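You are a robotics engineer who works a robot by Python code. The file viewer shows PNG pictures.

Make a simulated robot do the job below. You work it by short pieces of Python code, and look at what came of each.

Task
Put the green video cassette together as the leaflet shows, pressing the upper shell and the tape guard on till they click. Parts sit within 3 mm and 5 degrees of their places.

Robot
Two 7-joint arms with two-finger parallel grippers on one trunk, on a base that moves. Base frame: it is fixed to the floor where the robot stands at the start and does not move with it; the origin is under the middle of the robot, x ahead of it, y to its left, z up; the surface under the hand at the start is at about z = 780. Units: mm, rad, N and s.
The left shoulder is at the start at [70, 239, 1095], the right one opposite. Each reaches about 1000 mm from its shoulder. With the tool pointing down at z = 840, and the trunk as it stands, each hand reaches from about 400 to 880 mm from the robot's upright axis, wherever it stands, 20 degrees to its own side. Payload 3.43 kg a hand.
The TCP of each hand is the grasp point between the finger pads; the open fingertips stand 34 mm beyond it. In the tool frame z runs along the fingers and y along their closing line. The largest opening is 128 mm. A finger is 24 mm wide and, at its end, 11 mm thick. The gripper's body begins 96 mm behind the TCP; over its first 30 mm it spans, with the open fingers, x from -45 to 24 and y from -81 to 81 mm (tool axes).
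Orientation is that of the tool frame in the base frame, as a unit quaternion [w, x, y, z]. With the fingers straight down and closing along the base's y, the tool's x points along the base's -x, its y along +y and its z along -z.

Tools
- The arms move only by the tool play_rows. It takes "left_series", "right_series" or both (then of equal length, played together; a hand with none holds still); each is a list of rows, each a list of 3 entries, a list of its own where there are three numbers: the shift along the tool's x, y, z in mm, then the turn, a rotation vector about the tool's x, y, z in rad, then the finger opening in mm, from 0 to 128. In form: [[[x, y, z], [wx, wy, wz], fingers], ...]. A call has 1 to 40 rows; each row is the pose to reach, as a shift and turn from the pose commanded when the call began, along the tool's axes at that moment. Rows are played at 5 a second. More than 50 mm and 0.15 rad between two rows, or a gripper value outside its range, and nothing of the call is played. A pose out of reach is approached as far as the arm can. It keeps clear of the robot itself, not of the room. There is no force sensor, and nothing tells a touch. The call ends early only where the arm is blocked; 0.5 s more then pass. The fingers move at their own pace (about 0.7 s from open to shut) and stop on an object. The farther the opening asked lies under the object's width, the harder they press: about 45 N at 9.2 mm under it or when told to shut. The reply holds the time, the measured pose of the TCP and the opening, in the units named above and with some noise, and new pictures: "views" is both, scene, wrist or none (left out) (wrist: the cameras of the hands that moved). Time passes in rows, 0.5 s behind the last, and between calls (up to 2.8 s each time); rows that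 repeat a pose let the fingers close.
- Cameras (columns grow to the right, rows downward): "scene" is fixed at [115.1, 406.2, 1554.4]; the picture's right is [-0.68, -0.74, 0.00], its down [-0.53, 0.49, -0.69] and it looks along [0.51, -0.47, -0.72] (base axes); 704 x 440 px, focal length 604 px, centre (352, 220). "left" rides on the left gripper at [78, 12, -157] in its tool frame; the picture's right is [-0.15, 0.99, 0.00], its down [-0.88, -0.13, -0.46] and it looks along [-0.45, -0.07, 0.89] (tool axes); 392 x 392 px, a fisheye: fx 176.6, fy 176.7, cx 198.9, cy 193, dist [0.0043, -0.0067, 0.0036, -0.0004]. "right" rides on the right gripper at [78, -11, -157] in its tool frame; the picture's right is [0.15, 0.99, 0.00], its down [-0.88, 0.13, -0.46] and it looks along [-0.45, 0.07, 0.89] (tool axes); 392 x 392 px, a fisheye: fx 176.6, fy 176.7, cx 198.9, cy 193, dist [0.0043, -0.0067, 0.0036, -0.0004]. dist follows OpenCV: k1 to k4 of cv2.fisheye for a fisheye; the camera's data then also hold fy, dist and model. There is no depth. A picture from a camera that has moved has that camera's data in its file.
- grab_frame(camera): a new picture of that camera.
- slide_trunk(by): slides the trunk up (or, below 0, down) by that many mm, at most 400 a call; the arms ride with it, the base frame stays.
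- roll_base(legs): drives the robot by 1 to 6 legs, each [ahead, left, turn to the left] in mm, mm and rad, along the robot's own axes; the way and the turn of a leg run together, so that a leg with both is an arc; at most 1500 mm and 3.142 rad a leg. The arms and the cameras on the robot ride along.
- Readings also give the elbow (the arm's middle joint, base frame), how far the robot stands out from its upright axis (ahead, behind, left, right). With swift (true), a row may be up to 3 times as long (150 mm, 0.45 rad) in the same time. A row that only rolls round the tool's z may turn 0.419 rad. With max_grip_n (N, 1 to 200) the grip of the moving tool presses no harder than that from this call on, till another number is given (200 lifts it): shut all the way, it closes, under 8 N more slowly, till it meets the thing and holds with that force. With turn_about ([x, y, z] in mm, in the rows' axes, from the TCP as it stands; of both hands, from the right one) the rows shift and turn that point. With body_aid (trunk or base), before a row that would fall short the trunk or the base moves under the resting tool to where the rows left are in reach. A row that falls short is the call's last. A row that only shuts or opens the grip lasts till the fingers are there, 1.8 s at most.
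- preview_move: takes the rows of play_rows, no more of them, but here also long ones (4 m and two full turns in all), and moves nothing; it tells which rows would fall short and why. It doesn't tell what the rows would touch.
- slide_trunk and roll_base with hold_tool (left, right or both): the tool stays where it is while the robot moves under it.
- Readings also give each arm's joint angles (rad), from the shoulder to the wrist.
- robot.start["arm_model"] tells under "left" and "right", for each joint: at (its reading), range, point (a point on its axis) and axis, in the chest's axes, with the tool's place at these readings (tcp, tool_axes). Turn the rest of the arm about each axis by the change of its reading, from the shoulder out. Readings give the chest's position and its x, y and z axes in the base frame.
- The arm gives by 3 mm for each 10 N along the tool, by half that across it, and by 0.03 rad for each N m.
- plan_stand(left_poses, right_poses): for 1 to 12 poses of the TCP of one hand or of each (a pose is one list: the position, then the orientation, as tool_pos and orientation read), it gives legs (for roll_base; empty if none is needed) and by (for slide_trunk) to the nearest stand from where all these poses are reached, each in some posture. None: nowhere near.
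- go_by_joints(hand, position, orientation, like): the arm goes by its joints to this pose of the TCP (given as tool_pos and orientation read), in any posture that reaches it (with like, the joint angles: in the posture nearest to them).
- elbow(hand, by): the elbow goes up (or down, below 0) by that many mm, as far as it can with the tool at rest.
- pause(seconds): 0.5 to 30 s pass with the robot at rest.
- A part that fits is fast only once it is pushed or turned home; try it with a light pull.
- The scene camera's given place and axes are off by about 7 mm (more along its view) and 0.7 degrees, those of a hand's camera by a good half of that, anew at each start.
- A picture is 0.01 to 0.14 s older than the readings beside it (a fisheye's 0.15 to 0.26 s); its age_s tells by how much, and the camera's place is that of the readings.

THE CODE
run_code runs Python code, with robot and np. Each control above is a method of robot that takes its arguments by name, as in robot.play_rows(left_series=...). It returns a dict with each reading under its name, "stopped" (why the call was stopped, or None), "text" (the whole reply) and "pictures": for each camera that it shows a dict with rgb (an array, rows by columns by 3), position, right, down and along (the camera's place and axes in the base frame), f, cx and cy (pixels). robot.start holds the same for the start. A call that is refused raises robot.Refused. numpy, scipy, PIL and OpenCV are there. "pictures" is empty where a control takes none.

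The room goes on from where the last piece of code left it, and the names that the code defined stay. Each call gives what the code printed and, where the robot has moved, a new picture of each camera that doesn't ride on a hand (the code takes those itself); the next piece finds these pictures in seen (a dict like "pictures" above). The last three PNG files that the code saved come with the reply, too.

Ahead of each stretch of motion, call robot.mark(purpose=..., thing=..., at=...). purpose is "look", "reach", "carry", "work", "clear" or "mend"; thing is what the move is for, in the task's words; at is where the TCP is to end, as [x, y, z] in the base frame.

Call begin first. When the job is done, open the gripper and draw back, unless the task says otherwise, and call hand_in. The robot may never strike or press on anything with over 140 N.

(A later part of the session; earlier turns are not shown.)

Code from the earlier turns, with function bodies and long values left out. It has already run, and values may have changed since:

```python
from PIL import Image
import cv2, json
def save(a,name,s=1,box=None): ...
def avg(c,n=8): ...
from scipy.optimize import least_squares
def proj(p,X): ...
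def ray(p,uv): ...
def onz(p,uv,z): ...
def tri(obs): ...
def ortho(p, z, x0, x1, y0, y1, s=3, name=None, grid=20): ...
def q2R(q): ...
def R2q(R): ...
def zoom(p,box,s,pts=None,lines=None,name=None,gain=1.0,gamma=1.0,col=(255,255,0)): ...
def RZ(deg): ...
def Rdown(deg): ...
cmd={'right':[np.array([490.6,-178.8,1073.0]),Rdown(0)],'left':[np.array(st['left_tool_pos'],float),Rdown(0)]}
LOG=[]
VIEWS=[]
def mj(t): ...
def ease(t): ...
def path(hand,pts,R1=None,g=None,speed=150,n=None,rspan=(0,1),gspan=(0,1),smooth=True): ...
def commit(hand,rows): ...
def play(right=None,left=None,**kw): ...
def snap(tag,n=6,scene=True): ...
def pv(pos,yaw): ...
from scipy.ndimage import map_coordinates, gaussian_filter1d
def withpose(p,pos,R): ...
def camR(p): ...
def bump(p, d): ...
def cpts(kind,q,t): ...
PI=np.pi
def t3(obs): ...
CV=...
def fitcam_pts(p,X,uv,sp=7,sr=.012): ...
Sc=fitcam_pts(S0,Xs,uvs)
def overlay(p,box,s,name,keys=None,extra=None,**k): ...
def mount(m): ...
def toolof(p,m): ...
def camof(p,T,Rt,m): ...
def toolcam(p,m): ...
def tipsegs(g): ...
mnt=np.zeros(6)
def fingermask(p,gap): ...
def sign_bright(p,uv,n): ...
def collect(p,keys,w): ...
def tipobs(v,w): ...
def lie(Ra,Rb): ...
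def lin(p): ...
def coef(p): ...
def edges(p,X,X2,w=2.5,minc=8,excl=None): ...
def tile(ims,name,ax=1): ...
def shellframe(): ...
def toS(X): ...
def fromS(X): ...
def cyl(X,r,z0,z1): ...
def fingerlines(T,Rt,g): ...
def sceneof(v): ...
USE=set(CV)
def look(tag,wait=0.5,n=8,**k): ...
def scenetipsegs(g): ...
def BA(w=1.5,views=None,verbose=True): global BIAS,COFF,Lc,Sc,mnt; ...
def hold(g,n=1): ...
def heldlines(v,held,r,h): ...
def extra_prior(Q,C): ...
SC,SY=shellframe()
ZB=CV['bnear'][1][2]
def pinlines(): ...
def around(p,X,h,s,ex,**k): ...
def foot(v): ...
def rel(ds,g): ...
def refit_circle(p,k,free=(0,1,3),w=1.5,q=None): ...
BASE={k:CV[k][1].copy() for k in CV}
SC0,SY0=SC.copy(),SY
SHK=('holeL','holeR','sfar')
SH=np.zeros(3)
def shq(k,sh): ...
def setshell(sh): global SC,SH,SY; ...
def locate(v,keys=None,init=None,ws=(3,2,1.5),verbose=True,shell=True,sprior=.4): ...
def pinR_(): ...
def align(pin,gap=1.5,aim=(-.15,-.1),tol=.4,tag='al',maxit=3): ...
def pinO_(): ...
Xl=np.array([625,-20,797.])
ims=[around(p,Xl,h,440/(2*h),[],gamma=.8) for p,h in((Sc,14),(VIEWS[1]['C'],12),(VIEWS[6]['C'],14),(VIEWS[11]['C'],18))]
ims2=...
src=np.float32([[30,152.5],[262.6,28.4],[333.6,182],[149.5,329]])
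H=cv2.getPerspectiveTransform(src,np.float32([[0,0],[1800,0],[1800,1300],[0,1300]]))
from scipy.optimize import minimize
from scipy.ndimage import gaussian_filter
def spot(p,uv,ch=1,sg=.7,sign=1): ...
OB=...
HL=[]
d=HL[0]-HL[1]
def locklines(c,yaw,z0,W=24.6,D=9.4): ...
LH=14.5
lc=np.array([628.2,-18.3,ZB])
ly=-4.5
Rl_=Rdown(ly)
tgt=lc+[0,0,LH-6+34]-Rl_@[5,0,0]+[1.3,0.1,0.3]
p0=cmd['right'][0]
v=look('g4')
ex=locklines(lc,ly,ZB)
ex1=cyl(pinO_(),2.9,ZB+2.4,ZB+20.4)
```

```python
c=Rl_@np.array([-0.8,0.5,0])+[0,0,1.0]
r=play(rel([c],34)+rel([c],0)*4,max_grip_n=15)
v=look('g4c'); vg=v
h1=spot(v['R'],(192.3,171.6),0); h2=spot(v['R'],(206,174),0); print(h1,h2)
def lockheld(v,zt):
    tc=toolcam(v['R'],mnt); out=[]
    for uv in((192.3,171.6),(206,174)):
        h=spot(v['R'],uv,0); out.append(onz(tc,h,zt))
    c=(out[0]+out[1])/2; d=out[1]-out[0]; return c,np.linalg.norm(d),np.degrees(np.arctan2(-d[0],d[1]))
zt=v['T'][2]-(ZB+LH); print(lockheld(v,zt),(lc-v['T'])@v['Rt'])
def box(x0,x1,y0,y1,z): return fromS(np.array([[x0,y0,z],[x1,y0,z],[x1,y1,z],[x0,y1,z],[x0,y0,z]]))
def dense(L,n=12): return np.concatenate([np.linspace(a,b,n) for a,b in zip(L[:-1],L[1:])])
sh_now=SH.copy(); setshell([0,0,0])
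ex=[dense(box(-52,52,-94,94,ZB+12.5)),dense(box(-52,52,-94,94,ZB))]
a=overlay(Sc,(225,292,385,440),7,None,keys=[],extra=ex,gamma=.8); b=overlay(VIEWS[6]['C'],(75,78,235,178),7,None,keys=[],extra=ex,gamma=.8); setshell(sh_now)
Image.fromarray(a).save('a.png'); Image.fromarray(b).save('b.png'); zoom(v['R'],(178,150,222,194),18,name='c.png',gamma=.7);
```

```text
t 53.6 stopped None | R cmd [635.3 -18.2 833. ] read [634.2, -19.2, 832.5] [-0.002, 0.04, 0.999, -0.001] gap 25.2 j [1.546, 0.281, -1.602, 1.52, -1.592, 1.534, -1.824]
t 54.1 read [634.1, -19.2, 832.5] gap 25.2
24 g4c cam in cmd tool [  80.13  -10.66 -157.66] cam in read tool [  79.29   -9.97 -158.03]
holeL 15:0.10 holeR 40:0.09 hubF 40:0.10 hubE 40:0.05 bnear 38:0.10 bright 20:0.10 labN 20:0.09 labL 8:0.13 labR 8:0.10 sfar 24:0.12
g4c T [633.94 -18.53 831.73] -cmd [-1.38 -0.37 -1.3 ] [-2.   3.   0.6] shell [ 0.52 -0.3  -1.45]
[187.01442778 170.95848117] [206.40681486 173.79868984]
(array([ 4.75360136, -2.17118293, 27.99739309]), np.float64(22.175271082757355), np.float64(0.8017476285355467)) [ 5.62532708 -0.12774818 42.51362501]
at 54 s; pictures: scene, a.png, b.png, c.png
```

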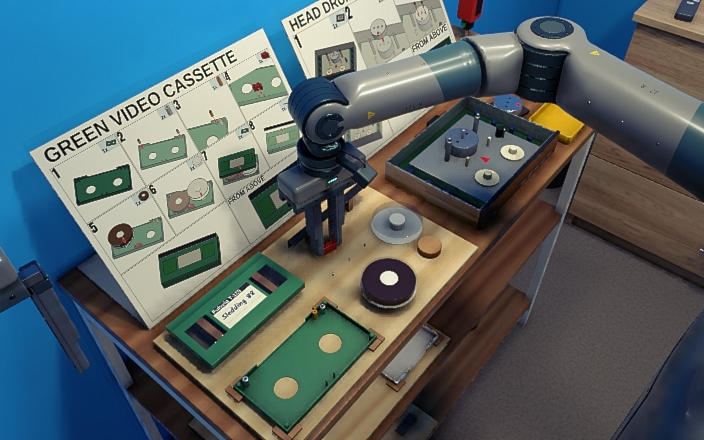

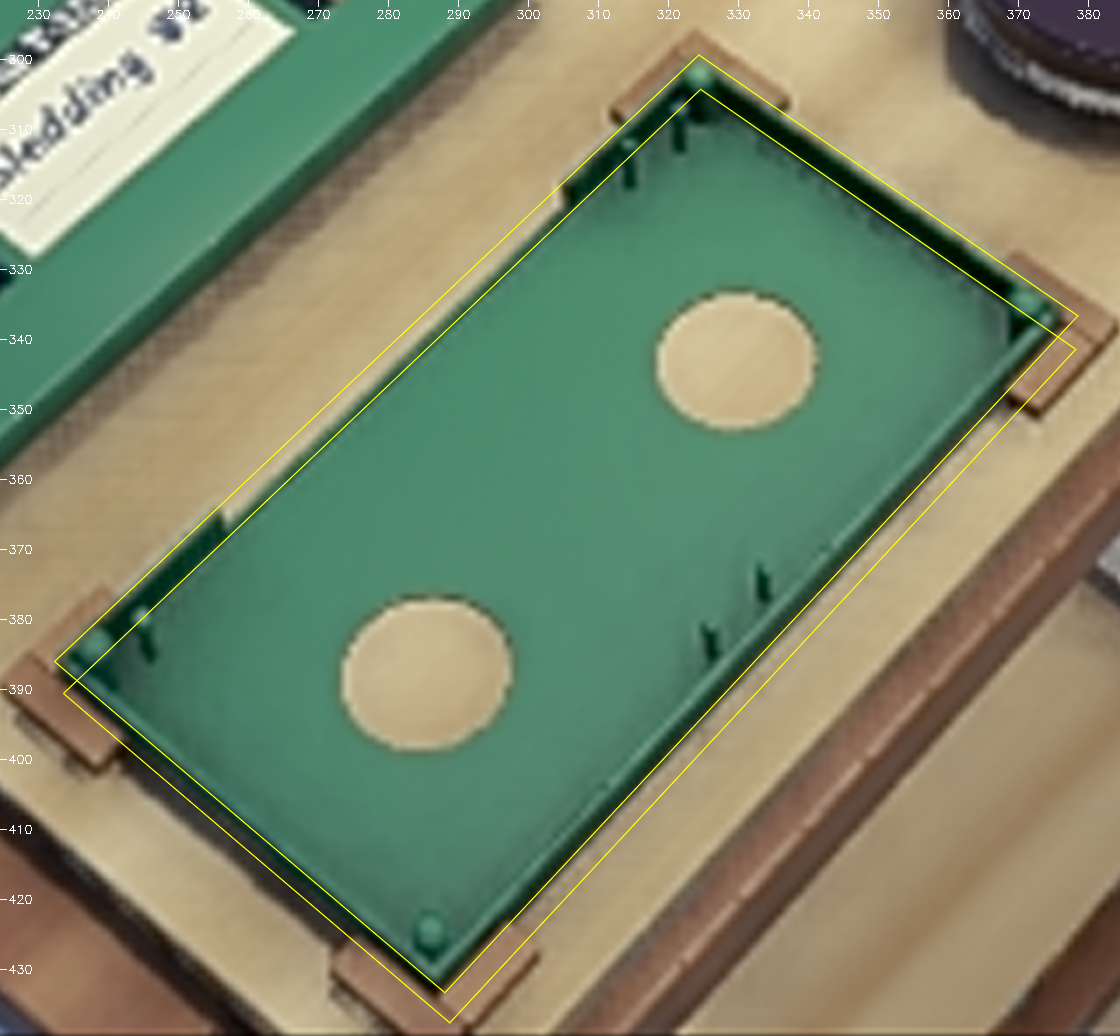

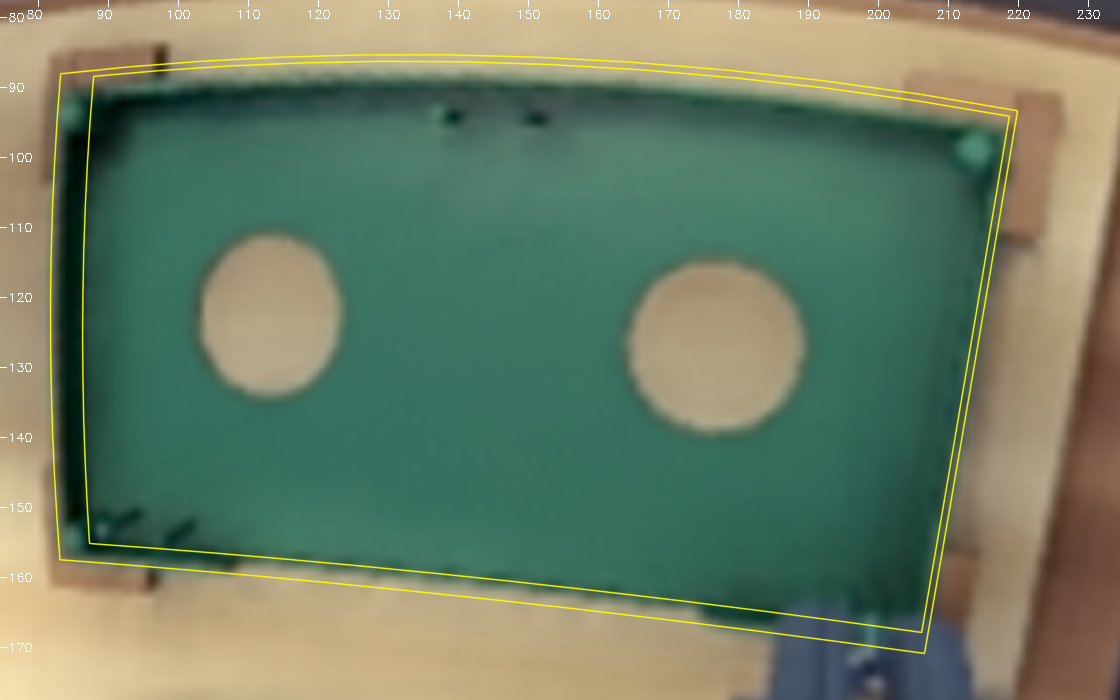

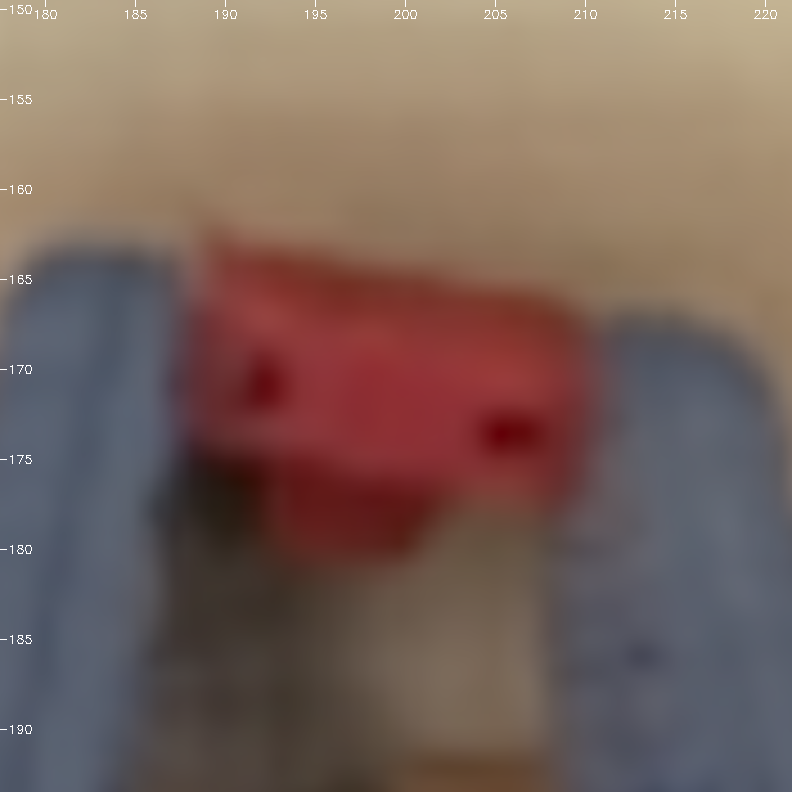

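```python
tc=toolcam(v['R'],mnt)
hs=[onz(tc,spot(v['R'],uv,1,sg=.6),zt) for uv in((192.2,170.9),(205.7,173.6))]; print(hs)
hs2=[onz(tc,uv,zt) for uv in((192.2,170.9),(205.7,173.6))]; print(hs2)
held=np.array([5.4,-0.1,zt+LH])
def pinK_(): return fromS([-40.7,0,ZB+14.7])
Rk=Rdown(SY)
tgt=pinK_()+[0,0,4]-Rk@held+[1.5,0.0,0.5]
robot.mark(purpose='carry',thing='red reel lock onto its two pins',at=(tgt-[0,0,13]).tolist())
p0=cmd['right'][0]
r=play(path('right',[p0+[0,0,14],p0+[0,0,48],tgt+[0,0,28],tgt],Rk,0,n=14,rspan=(.25,.85)))
v=look('h4'); print('foot-pin',(foot(v)-pinK_())@RZ(SY), 'yaw',np.degrees(lie(v['Rt'],Rdown(SY))))
def lockheldlines(v):
    f=foot(v); yaw=SY+np.degrees(lie(v['Rt'],Rdown(SY)))[2]; return locklines(f,yaw,f[2],26,9.4)
ex=pinlines()+lockheldlines(v)
tile([around(v['C'],pinK_(),22,20,ex,gamma=.7),around(sceneof(v),pinK_(),22,20,ex,gamma=.7)],'a.png');
```

```text
[array([ 5.66856329, -7.49068139, 27.99739309]), array([ 4.70807513,  8.02758213, 27.99739309])]
[array([ 5.78146618, -7.47573359, 27.99739309]), array([ 4.72048872,  8.08319759, 27.99739309])]
t 57.4 stopped None | R cmd [451.9 139.6 850.9] read [451.0, 139.4, 850.0] [-0.001, -0.069, 0.998, 0.001] gap 25.2 j [1.569, -0.021, -1.587, 1.798, -1.581, 1.553, -1.459]
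t 57.9 read [451.0, 139.5, 849.9] gap 25.2
25 h4 cam in cmd tool [  79.03  -10.96 -156.57] cam in read tool [  78.44  -10.61 -157.48]
hubF 40:0.10 hubE 40:0.14 bnear 80:0.16 bright 22:0.16 sfar 8:0.07
h4 T [451.18 139.34 848.9 ] -cmd [-0.71 -0.21 -2.03] [ 0.6 -1.6  0.6] shell [ 0.49 -0.31 -1.43]
foot-pin [ 0.85720672 -0.30368452  2.45832059] yaw [ 0.03584284 -0.09033508  0.03431318]
at 58 s; pictures: scene, a.png
```

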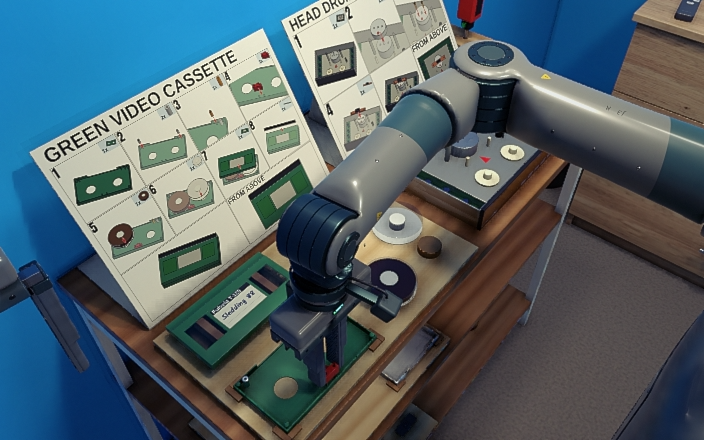

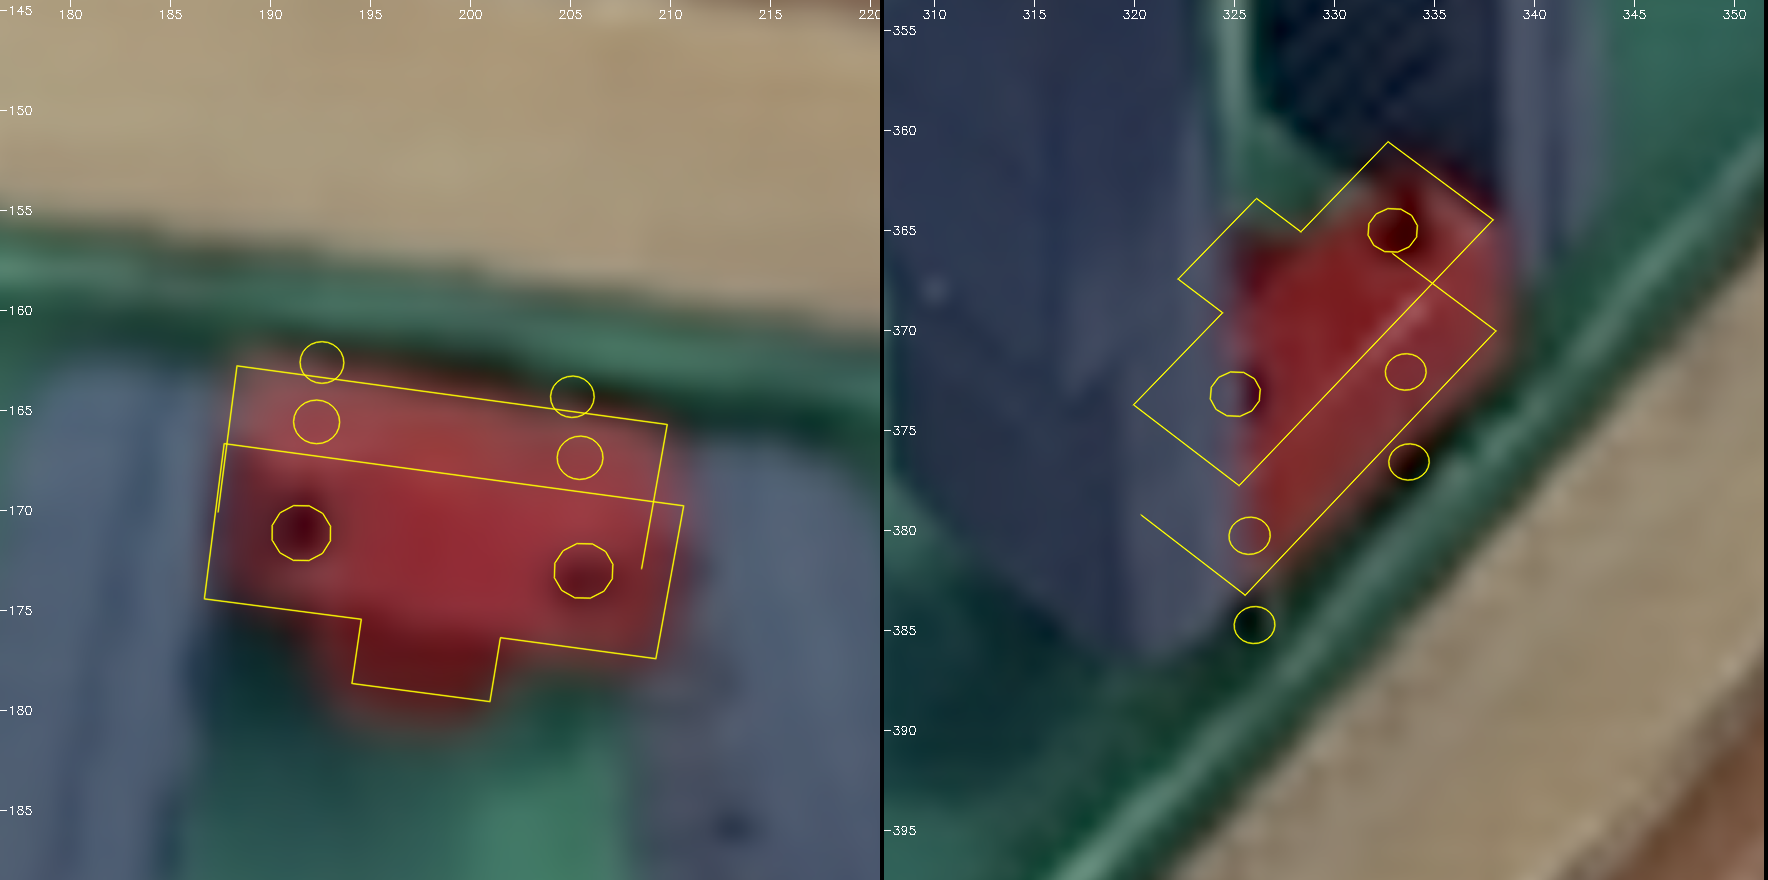

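```python
def fitline(viewlist,x,y,z,ang,t,free='pz',w=1.5,verbose=True):
    # a line in the shell's frame through (x,y,z) along ang (deg); p: sideways, z: height, a: angle
    keep=SH.copy(); q=np.array([0.,z,0.]); nrm=np.array([-np.sin(np.radians(ang)),np.cos(np.radians(ang))])
    def P(q,t,sh):
        setshell(sh); a=np.radians(ang)+q[2]; b=np.array([x,y])+q[0]*nrm
        return fromS(np.c_[b[0]+t*np.cos(a),b[1]+t*np.sin(a),np.full(len(t),q[1])])
    idx=['pza'.index(c) for c in free]
    for it in range(3):
        O=[]
        for c,sh in viewlist:
            ok,uv,n=edges(c,P(q,t,sh),P(q,t+.01,sh),w); O.append((c,sh,t[ok],uv[ok],n[ok]))
        def f(d,sep=False):
            qq=q.copy(); qq[idx]+=d; e=[((uv-proj(c,P(qq,tt,sh)))*n).sum(1) for c,sh,tt,uv,n in O if len(tt)]
            return e if sep else np.concatenate(e)
        s=least_squares(f,np.zeros(len(idx)),loss='soft_l1',f_scale=.2); e=f(s.x,True); q[idx]+=s.x
    setshell(keep); b=np.array([x,y])+q[0]*nrm
    if verbose: print(np.round(b,2),round(q[1],2),round(np.degrees(q[2]),3),[(len(a),round(float(np.median(a)),2)) for a in e])
    return b,q[1],q[2]
def VS(*ids): return [(VIEWS[i]['C'],VIEWS[i].get('SH',np.zeros(3))) for i in ids]
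t=np.linspace(-60,60,40)
fitline(VS(3,4,6,7,11,15,18,23),-48.3,0,ZB+12.5,90,t,'pza')
fitline([(Sc,np.zeros(3))],-48.3,0,ZB,90,t,'p')
fitline(VS(25),-48.3,0,ZB,90,t,'pa')
t=np.linspace(-20,20,20)
fitline(VS(3,4,11,15,18,10),0,93,ZB+12.5,0,t,'pz')
fitline(VS(6,7,18,22,25),0,-93,ZB+12.5,0,t,'pz')
fitline([(Sc,np.zeros(3))],0,-93,ZB+12.5,0,t,'p')
overlay(v['C'],(0,100,392,260),5,'a.png',extra=[dense(box(-48.3,51,-93,93,ZB+12.5)),dense(box(-48.3,51,-93,93,ZB))]);
```

```text
[-48.47   0.  ] 801.14 -0.063 [(40, -0.05), (40, 0.0), (40, 0.1), (40, -0.05), (40, -0.0), (40, -0.1), (40, 0.05)]
[-48.36   0.  ] 789.24 0.0 [(40, -0.0)]
[-47.97  -0.  ] 789.24 0.039 [(40, -0.02)]
[ 0.   94.66] 800.76 0.0 [(20, 0.1), (20, 0.08), (20, -0.05), (20, -0.0), (20, -0.03), (20, -0.17)]
[  0.   -93.91] 801.63 0.0 [(20, -0.05), (20, 0.15), (20, -0.03), (20, 0.05), (20, -0.28)]
[  0.   -93.26] 801.74 0.0 [(20, -0.0)]
at 58 s; pictures: a.png
```

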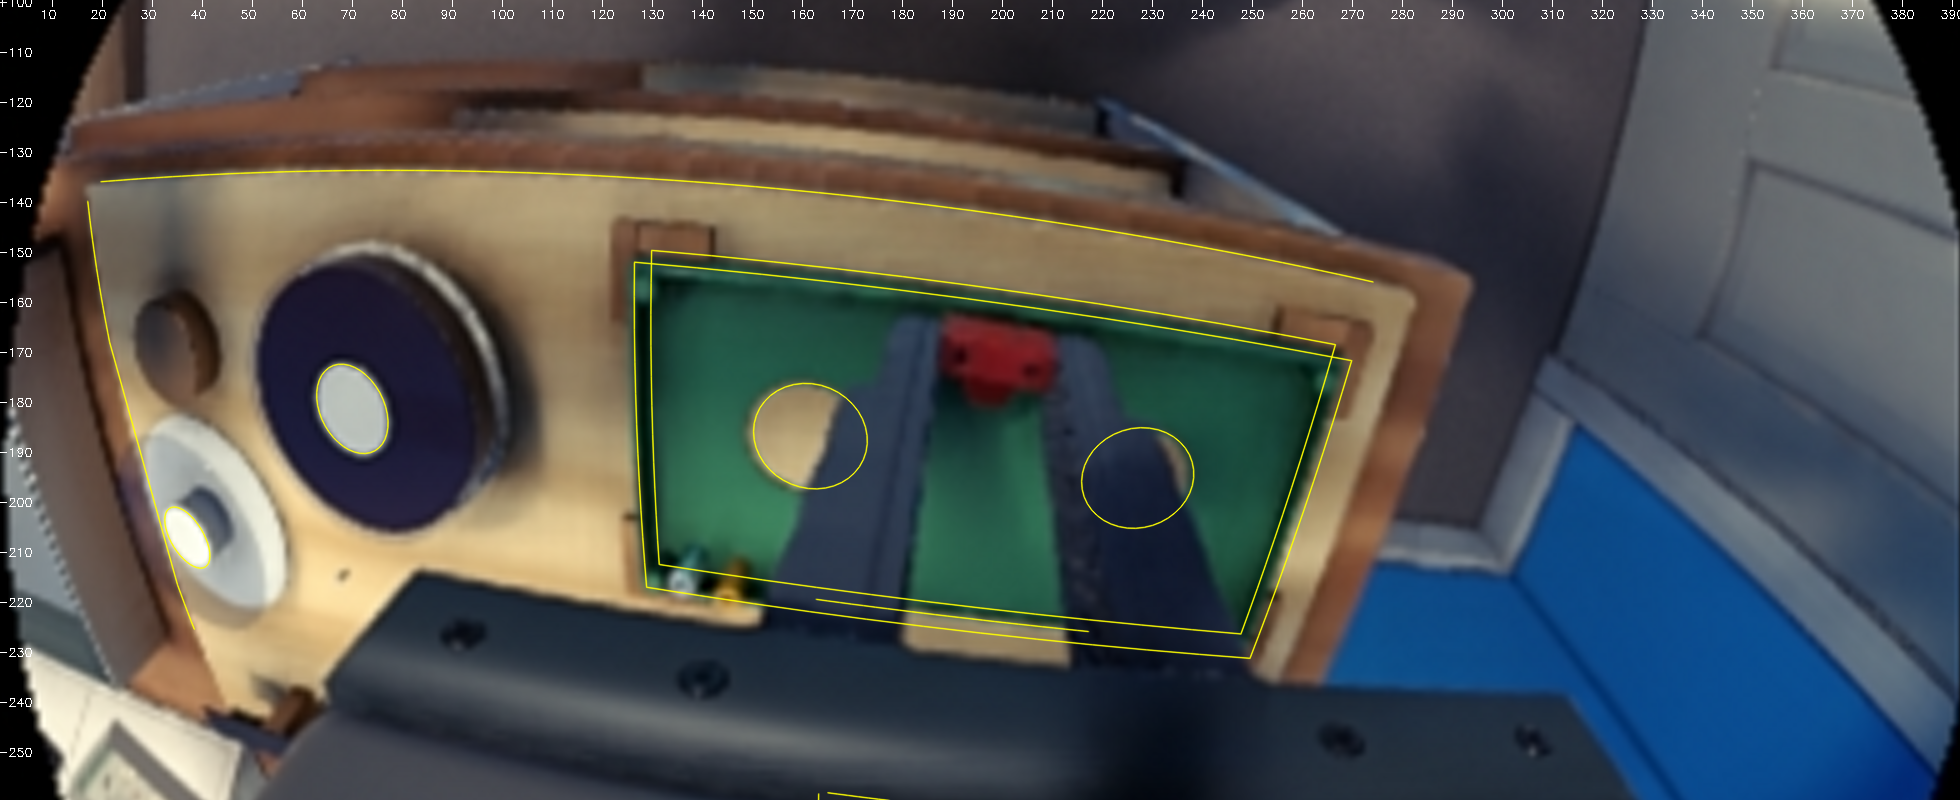

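```python
print(toS(CV['sfar'][1][:3]))
keep=SH.copy(); setshell([0,0,0]); a0=np.radians(SY0)
def addshell(k,x,y,z,ang,t):
    global SHK
    CV[k]=['l',np.r_[fromS([x,y,z]),a0+np.radians(ang)],t]; BASE[k]=CV[k][1].copy(); SHK=tuple(set(SHK)|{k})
for nm,z in(('t',801.2),('b',ZB)):
    addshell('sN'+nm,-48.4,0,z,90,np.linspace(-62,62,30)); addshell('sL'+nm,0,94.2,z,0,np.linspace(-20,22,14)); addshell('sR'+nm,0,-94.0,z,0,np.linspace(-20,22,14))
setshell(keep)
def wallkeys(v):
    c=toS(camof(v['R'],v['cmd'][0],v['cmd'][1],mnt)['position'])
    return {'sN'+('b' if c[0]<-48.4 else 't'),'sL'+('b' if c[1]>94 else 't'),'sR'+('b' if c[1]<-94 else 't')}
WALLS=True
def look(tag,wait=0.5,n=8,mask=None,**k):
    if wait:
        r=robot.pause(seconds=wait); LOG.append((r,[cmd['right'][0].copy(),cmd['right'][1].copy()])); print('t',r['time_s'],'read',r['right_tool_pos'],'gap',r['right_finger_gap'])
    v=snap(tag,n); v['gap']=v['read']['right_finger_gap']; v['R']['mask']=fingermask(v['R'],v['gap']); v['use']=set(USE)|(wallkeys(v) if WALLS else set())
    if mask is not None: v['R']['mask']|=mask
    locate(v,**k); return v
v['use']|=wallkeys(v); locate(v)
tc=toolcam(v['R'],mnt); tc['mask']=None
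# the lock's near bottom edge and far top edge in the tool frame
def tooledge(tc,a,b,dirn,w=1.5):
    a=np.array(a,float);b=np.array(b,float);dirn=np.array(dirn,float); off=0
    for it in range(3):
        X=a+(b-a)*np.linspace(0,1,12)[:,None]+off*dirn
        ok,uv,n=edges(tc,X,X+(b-a)*.01,w); e=((uv-proj(tc,X))*n).sum(1)/((proj(tc,X+dirn)-proj(tc,X))*n).sum(1)
        off+=np.median(e[ok])
    return round(off,2),np.round(e[ok],2)
tg=toolcam(vg['R'],mnt); tg['mask']=None
for c_ in(tg,tc):
    print(tooledge(c_,[5.4+4.7,-9,zt+LH],[5.4+4.7,9,zt+LH],[1,0,0]))
    print(tooledge(c_,[5.4-4.7,7,zt],[5.4-4.7,11,zt],[1,0,0]),tooledge(c_,[5.4-4.7,-11,zt],[5.4-4.7,-7,zt],[1,0,0]))
print('foot-pin',(foot(v)-pinK_())@RZ(SY))
```

```text
[5.27818694e+01 2.71389811e-01 7.92948820e+02]
hubF 40:0.20 hubE 40:0.15 bnear 80:0.15 bright 22:0.16 sfar 8:0.14 sLt 11:0.23 sRt 14:0.08 sNb 30:0.15
h4 T [450.68 140.08 850.78] -cmd [-1.21  0.52 -0.16] [ 4.6 -0.7  0.8] shell [ 1.15 -0.31 -1.89]
(np.float64(0.13), array([ 0.38,  0.44,  0.5 ,  0.5 ,  0.  , -0.06,  0.  ,  0.13, -0.13,
       -0.57, -0.5 , -0.38]))
(np.float64(-0.64), array([ 0.12,  0.06,  0.  ,  0.  ,  0.  ,  0.  ,  0.  , -0.06, -0.06,
       -0.12, -0.12, -0.06])) (np.float64(0.79), array([ 0.3 ,  0.12,  0.  , -0.06, -0.12, -0.12, -0.06, -0.06,  0.  ,
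        0.  ,  0.  ,  0.06]))
(np.float64(-0.44), array([ 0.63,  0.38,  0.38,  0.25,  0.  ,  0.06,  0.  ,  0.  , -0.31,
       -0.19, -0.06, -0.06]))
(np.float64(-0.15), array([-0.12, -0.12, -0.12, -0.12, -0.06,  0.  ,  0.  ,  0.06,  0.06,
        0.06,  0.12,  0.25])) (np.float64(0.73), array([ 0.49,  0.3 ,  0.12,  0.  , -0.12, -0.12, -0.06, -0.06,  0.  ,
        0.  ,  0.06,  0.06]))
foot-pin [-0.20747312  0.74132331  4.33532849]
at 58 s; pictures: none, as the robot has not moved
```

```python
def shell_from_scene(v,keys=('holeL','holeR','sfar','sNb','sRt')):
    # shift of the shell against the first scene picture, same edges in both
    keep=SH.copy(); p=sceneof(v); rows=[];rhs=[]
    for k in keys:
        kind,_,t=CV[k]; q=shq(k,np.zeros(3)); X=cpts(kind,q,t); X2=cpts(kind,q,t+.01)
        ok0,uv0,n=edges(Sc,X,X2,1.5); ok1,uv1,_=edges(p,X,X2,1.8); ok=ok0&ok1
        J=np.stack([((proj(Sc,cpts(kind,shq(k,d),t))-proj(Sc,X))*n).sum(1)/np.abs(d).sum() for d in np.diag([.1,.1,.001])],1)
        rows.append(J[ok]); rhs.append(((uv1-uv0)*n).sum(1)[ok])
    J=np.concatenate(rows); b=np.concatenate(rhs)
    s=least_squares(lambda x:J@(x*[1,1,.01])-b,np.zeros(3),loss='cauchy',f_scale=.1); return s.x*[1,1,.01]
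for i in(9,16,18,23,24,25): print(i,np.round(shell_from_scene(VIEWS[i])*[1,1,1e3],2),np.round(VIEWS[i]['SH']*[1,1,1e3],2))
setshell(shell_from_scene(VIEWS[24]))
held=np.array([5.3,0.05,zt+LH]); LYAW=-2.8
for ks in(None,['hubF','hubE','bnear','bright'],['hubF','sNb','sLt','sRt','sfar','bnear'],['hubF','hubE','sNb','sLt','sRt','sfar']):
    locate(v,keys=ks,shell=False); print('   foot-pin',np.round((foot(v)-pinK_())@RZ(SY),2))
locate(v,shell=False)
def lockheldlines(v):
    f=foot(v); yaw=SY+np.degrees(lie(v['Rt'],Rdown(SY)))[2]+LYAW; return locklines(f,yaw,f[2],26,9.4)
ex=pinlines()+lockheldlines(v)
tile([around(v['C'],pinK_(),18,24,ex,gamma=.7),around(sceneof(v),pinK_(),18,24,ex,gamma=.7)],'a.png');
```

```text
9 [ 0.4   0.54 -0.35] [ 0.39  0.52 -0.14]
16 [ 0.35  0.4  -1.56] [ 0.32  0.41 -1.32]
18 [ 0.39  0.37 -1.4 ] [ 0.28  0.47 -1.67]
23 [ 0.36 -0.41 -0.61] [ 0.48 -0.12 -1.5 ]
24 [ 0.36 -0.41 -0.65] [ 0.52 -0.3  -1.45]
25 [ 0.35 -0.5  -2.64] [ 1.15 -0.31 -1.89]
hubF 40:0.15 hubE 40:0.15 bnear 80:0.25 bright 22:0.15 sfar 8:0.28 sLt 11:0.40 sRt 14:0.10 sNb 30:0.34
h4 T [450.47 140.   850.48] -cmd [-1.42  0.44 -0.45] [3.4 0.  2. ] shell [ 0.36 -0.41 -0.65]
   foot-pin [0.44 0.82 4.05]
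hubF 40:0.10 hubE 40:0.14 bnear 80:0.15 bright 22:0.20
h4 T [451.18 139.32 848.84] -cmd [-0.71 -0.23 -2.1 ] [ 0.5 -1.6  0.7] shell [ 0.36 -0.41 -0.65]
   foot-pin [ 1.1  -0.07  2.39]
hubF 40:0.13 sNb 30:0.34 sLt 11:0.34 sRt 14:0.08 sfar 8:0.28 bnear 80:0.25
h4 T [450.53 139.84 850.64] -cmd [-1.36  0.28 -0.3 ] [5.1 1.5 2.6] shell [ 0.36 -0.41 -0.65]
   foot-pin [0.42 0.73 4.21]
hubF 40:0.09 hubE 40:0.15 sNb 30:0.15 sLt 10:0.17 sRt 14:0.14 sfar 8:0.11
h4 T [449.88 140.08 851.02] -cmd [-2.    0.52  0.09] [3.8 1.4 2.8] shell [ 0.36 -0.41 -0.65]
   foot-pin [-0.19  1.01  4.59]
hubF 40:0.15 hubE 40:0.15 bnear 80:0.25 bright 22:0.15 sfar 8:0.28 sLt 11:0.40 sRt 14:0.10 sNb 30:0.34
h4 T [450.47 140.   850.48] -cmd [-1.42  0.44 -0.45] [3.4 0.  2. ] shell [ 0.36 -0.41 -0.65]
at 58 s; pictures: a.png
```

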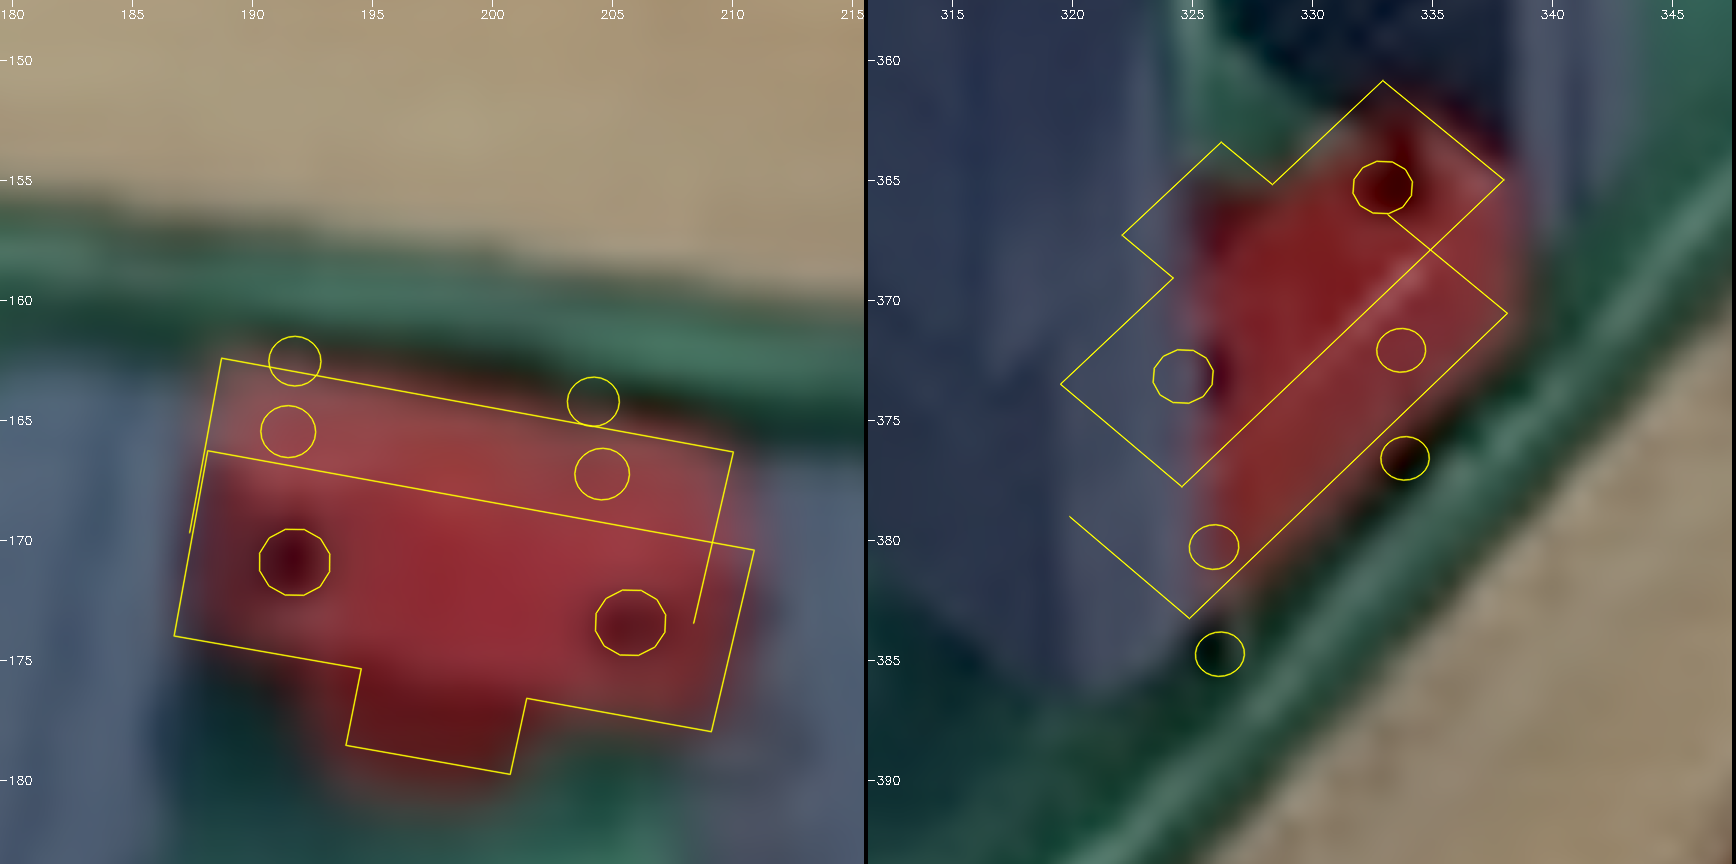

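```python
KK=['hubF','hubE','sNb','sLt','sRt','sfar']
locate(v,keys=KK,shell=False,verbose=False)
Rk2=RZ(2.7)@cmd['right'][1]
d=RZ(SY)@np.array([.25,-.8,-3.0])+cmd['right'][1]@held-Rk2@held
r=play(path('right',[cmd['right'][0]+d],Rk2,0,n=3))
v=look('h4b',keys=KK,shell=False); print('foot-pin',(foot(v)-pinK_())@RZ(SY), 'yaw',np.degrees(lie(v['Rt'],Rdown(SY))))
ex=pinlines()+lockheldlines(v)
tile([around(v['C'],pinK_(),18,24,ex,gamma=.7),around(sceneof(v),pinK_(),18,24,ex,gamma=.7)],'a.png');
```

```text
t 58.8 stopped None | R cmd [452.2 139.  847.9] read [450.2, 138.8, 847.5] [-0.001, -0.09, 0.996, 0.0] gap 25.2 j [1.566, -0.021, -1.59, 1.798, -1.585, 1.552, -1.503]
t 59.3 read [450.3, 138.9, 847.3] gap 25.2
26 h4b cam in cmd tool [  79.94  -10.79 -157.37] cam in read tool [  78.33  -11.12 -157.85]
hubF 40:0.10 hubE 40:0.15 sNb 28:0.10 sLt 9:0.15 sRt 14:0.12 sfar 8:0.10
h4b T [450.06 139.58 848.04] -cmd [-2.15  0.53  0.1 ] [ 2.8  2.4 -1.8] shell [ 0.36 -0.41 -0.65]
foot-pin [-0.12555625  0.22041998  1.61479263] yaw [0.16151609 0.13118755 2.54876612]
at 59 s; pictures: scene, a.png
```

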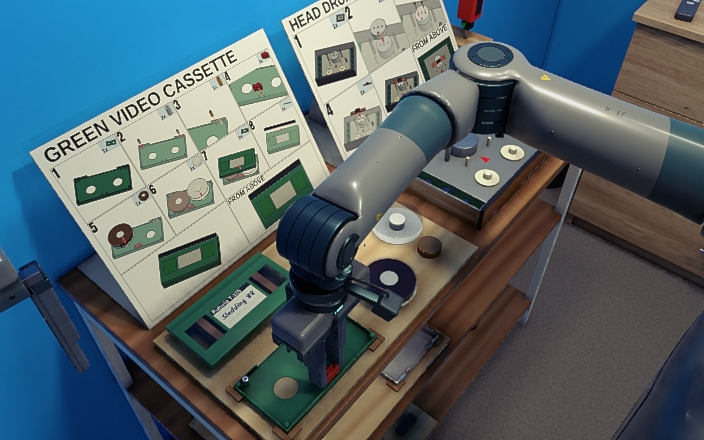

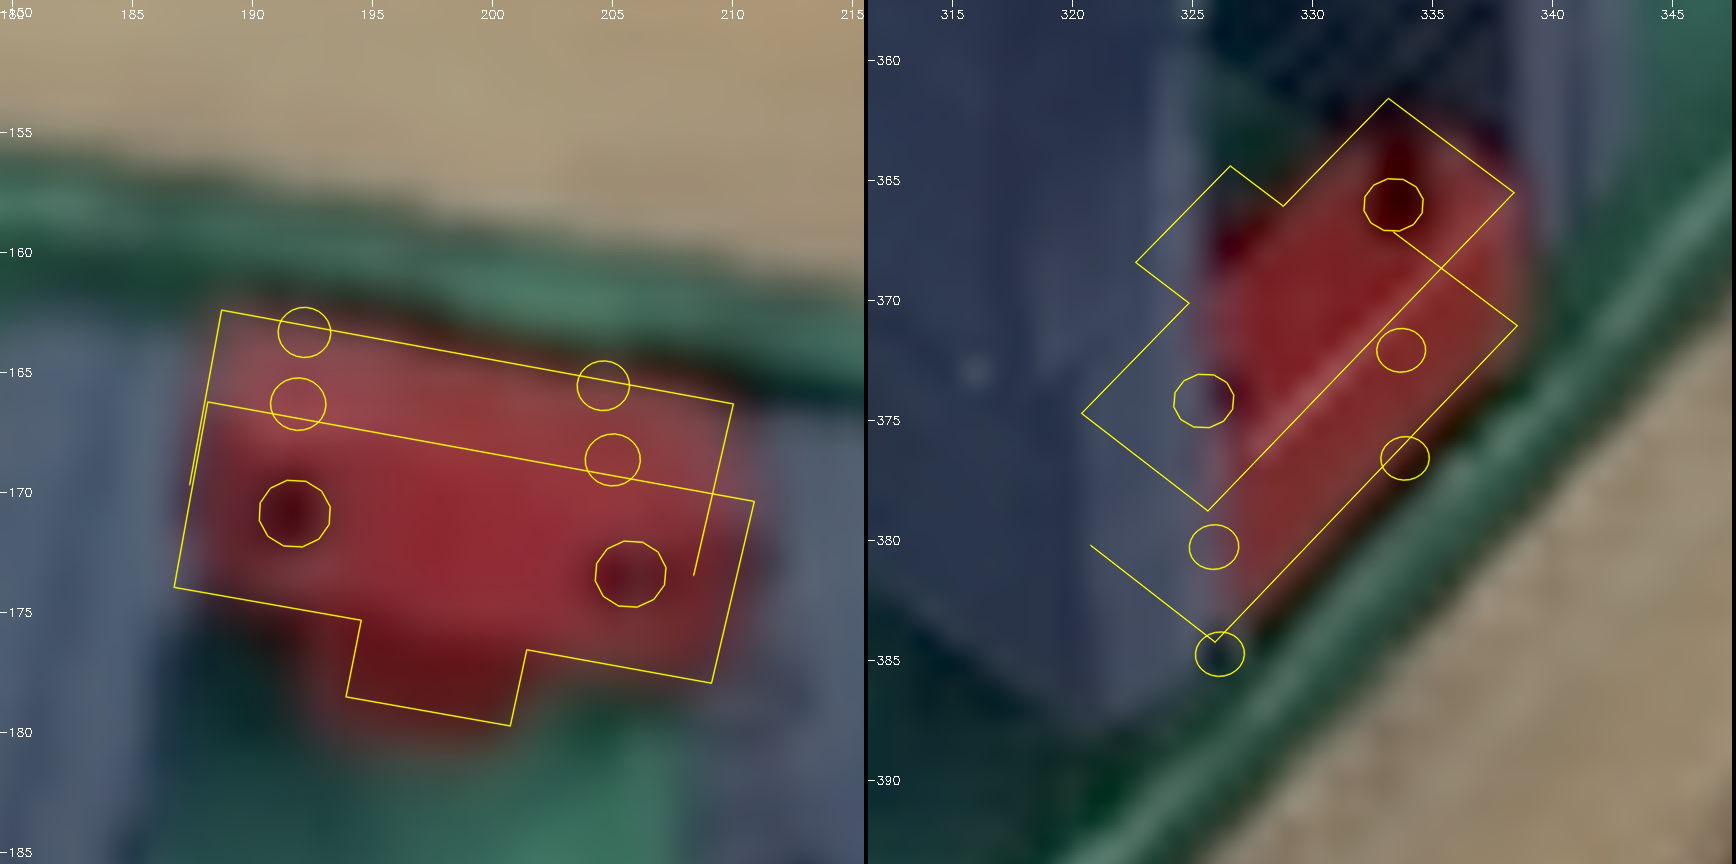

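```python
c=RZ(SY)@np.array([.15,-.15,0])
r=play(rel([c+[0,0,-z] for z in(.8,2.3,4.5,7.5,9.8)],0))
vb=v; v=look('i4',keys=KK,shell=True); print('foot-pin',(foot(v)-pinK_())@RZ(SY))
ex=pinlines()+lockheldlines(v)
tile([around(v['C'],pinK_()+[0,0,-5],18,24,ex,gamma=.7),around(sceneof(v),pinK_(),18,24,ex,gamma=.7)],'a.png');
```

```text
t 60.6 stopped None | R cmd [452.4 138.9 838.1] read [451.1, 139.2, 836.7] [0.0, -0.091, 0.996, 0.001] gap 25.2 j [1.552, -0.019, -1.604, 1.798, -1.6, 1.541, -1.504]
t 61.1 read [451.0, 139.1, 836.5] gap 25.2
27 i4 cam in cmd tool [  79.95  -11.57 -157.07] cam in read tool [  78.89  -11.81 -158.58]
hubF 40:0.05 hubE 40:0.19 sNb 23:0.12 sLt 9:0.12 sRt 14:0.06
i4 T [450.56 138.85 838.1 ] -cmd [-1.81 -0.07 -0.04] [ 3.5  1.  -3.4] shell [ 0.23 -0.44 -0.58]
foot-pin [ 0.4679556  -0.52079009 -8.33411177]
at 61 s; pictures: scene, a.png
```

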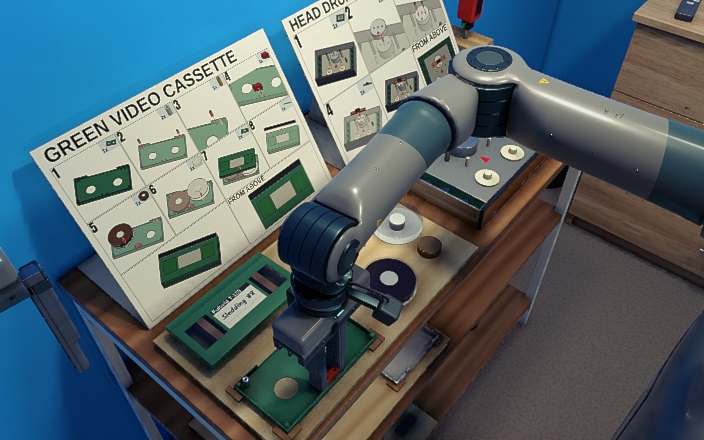

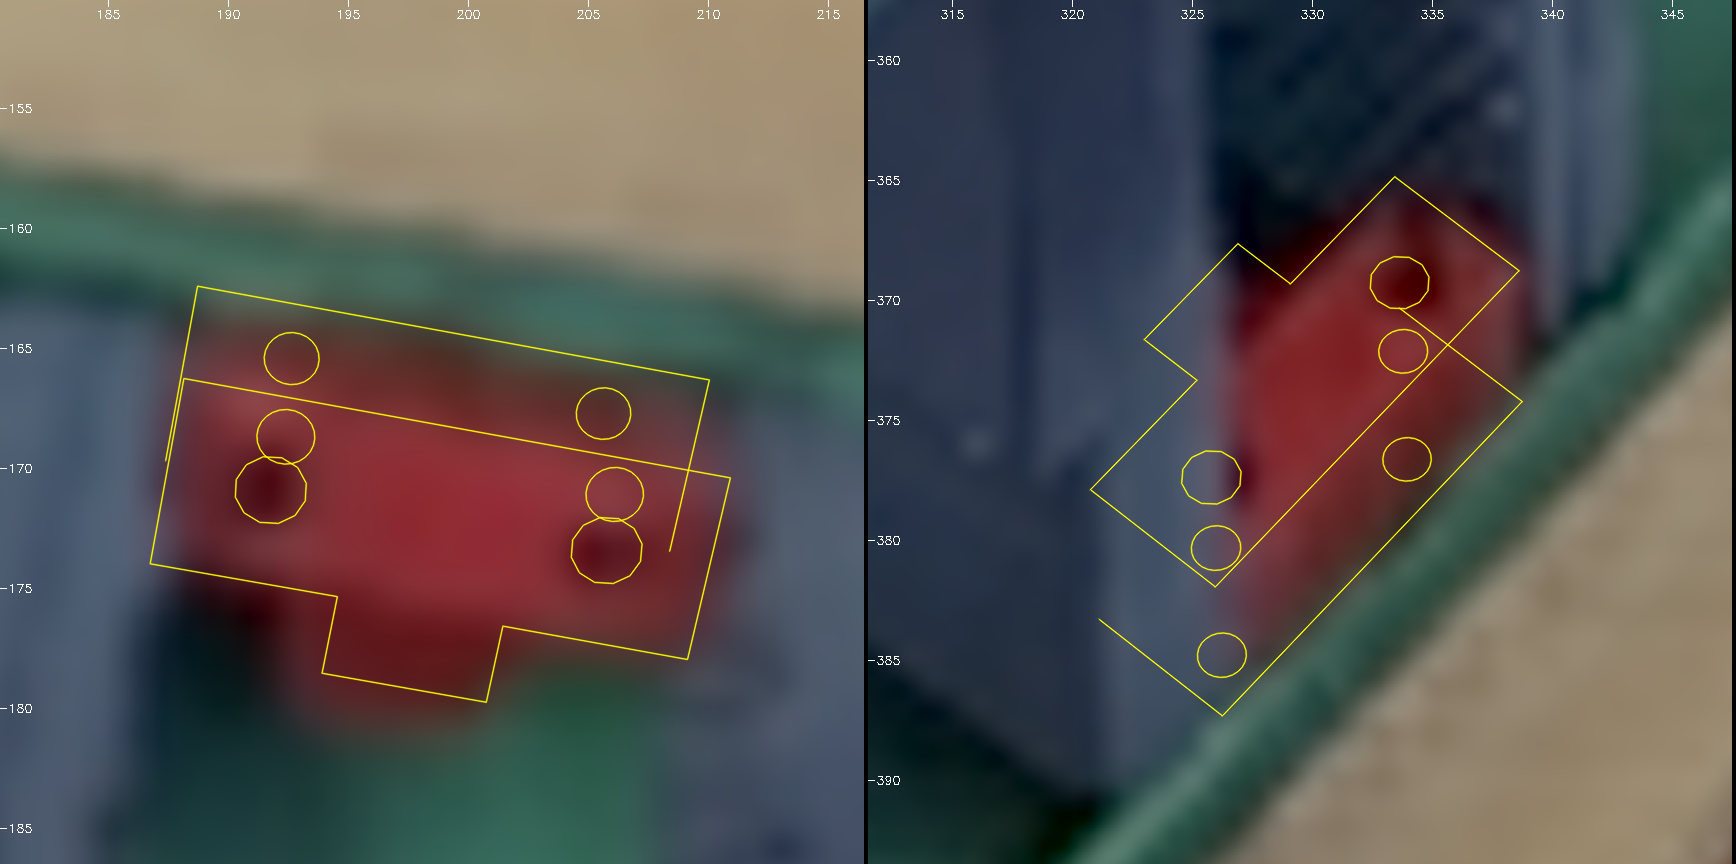

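```python
hF=CV['hubF'][1]; hE=CV['hubE'][1]
ims=[around(p,np.r_[hF[:2],812],h,900/(2*h),[],gamma=.7) for p,h in((Sc,36),(VIEWS[22]['C'],48))]
ims2=[around(p,np.r_[hE[:2],800],h,900/(2*h),[],gamma=1.3) for p,h in((Sc,34),(VIEWS[16]['C'],46))]
tile([tile(ims,None),tile(ims2,None)],'a.png',0);
```

```text
at 61 s; pictures: a.png
```

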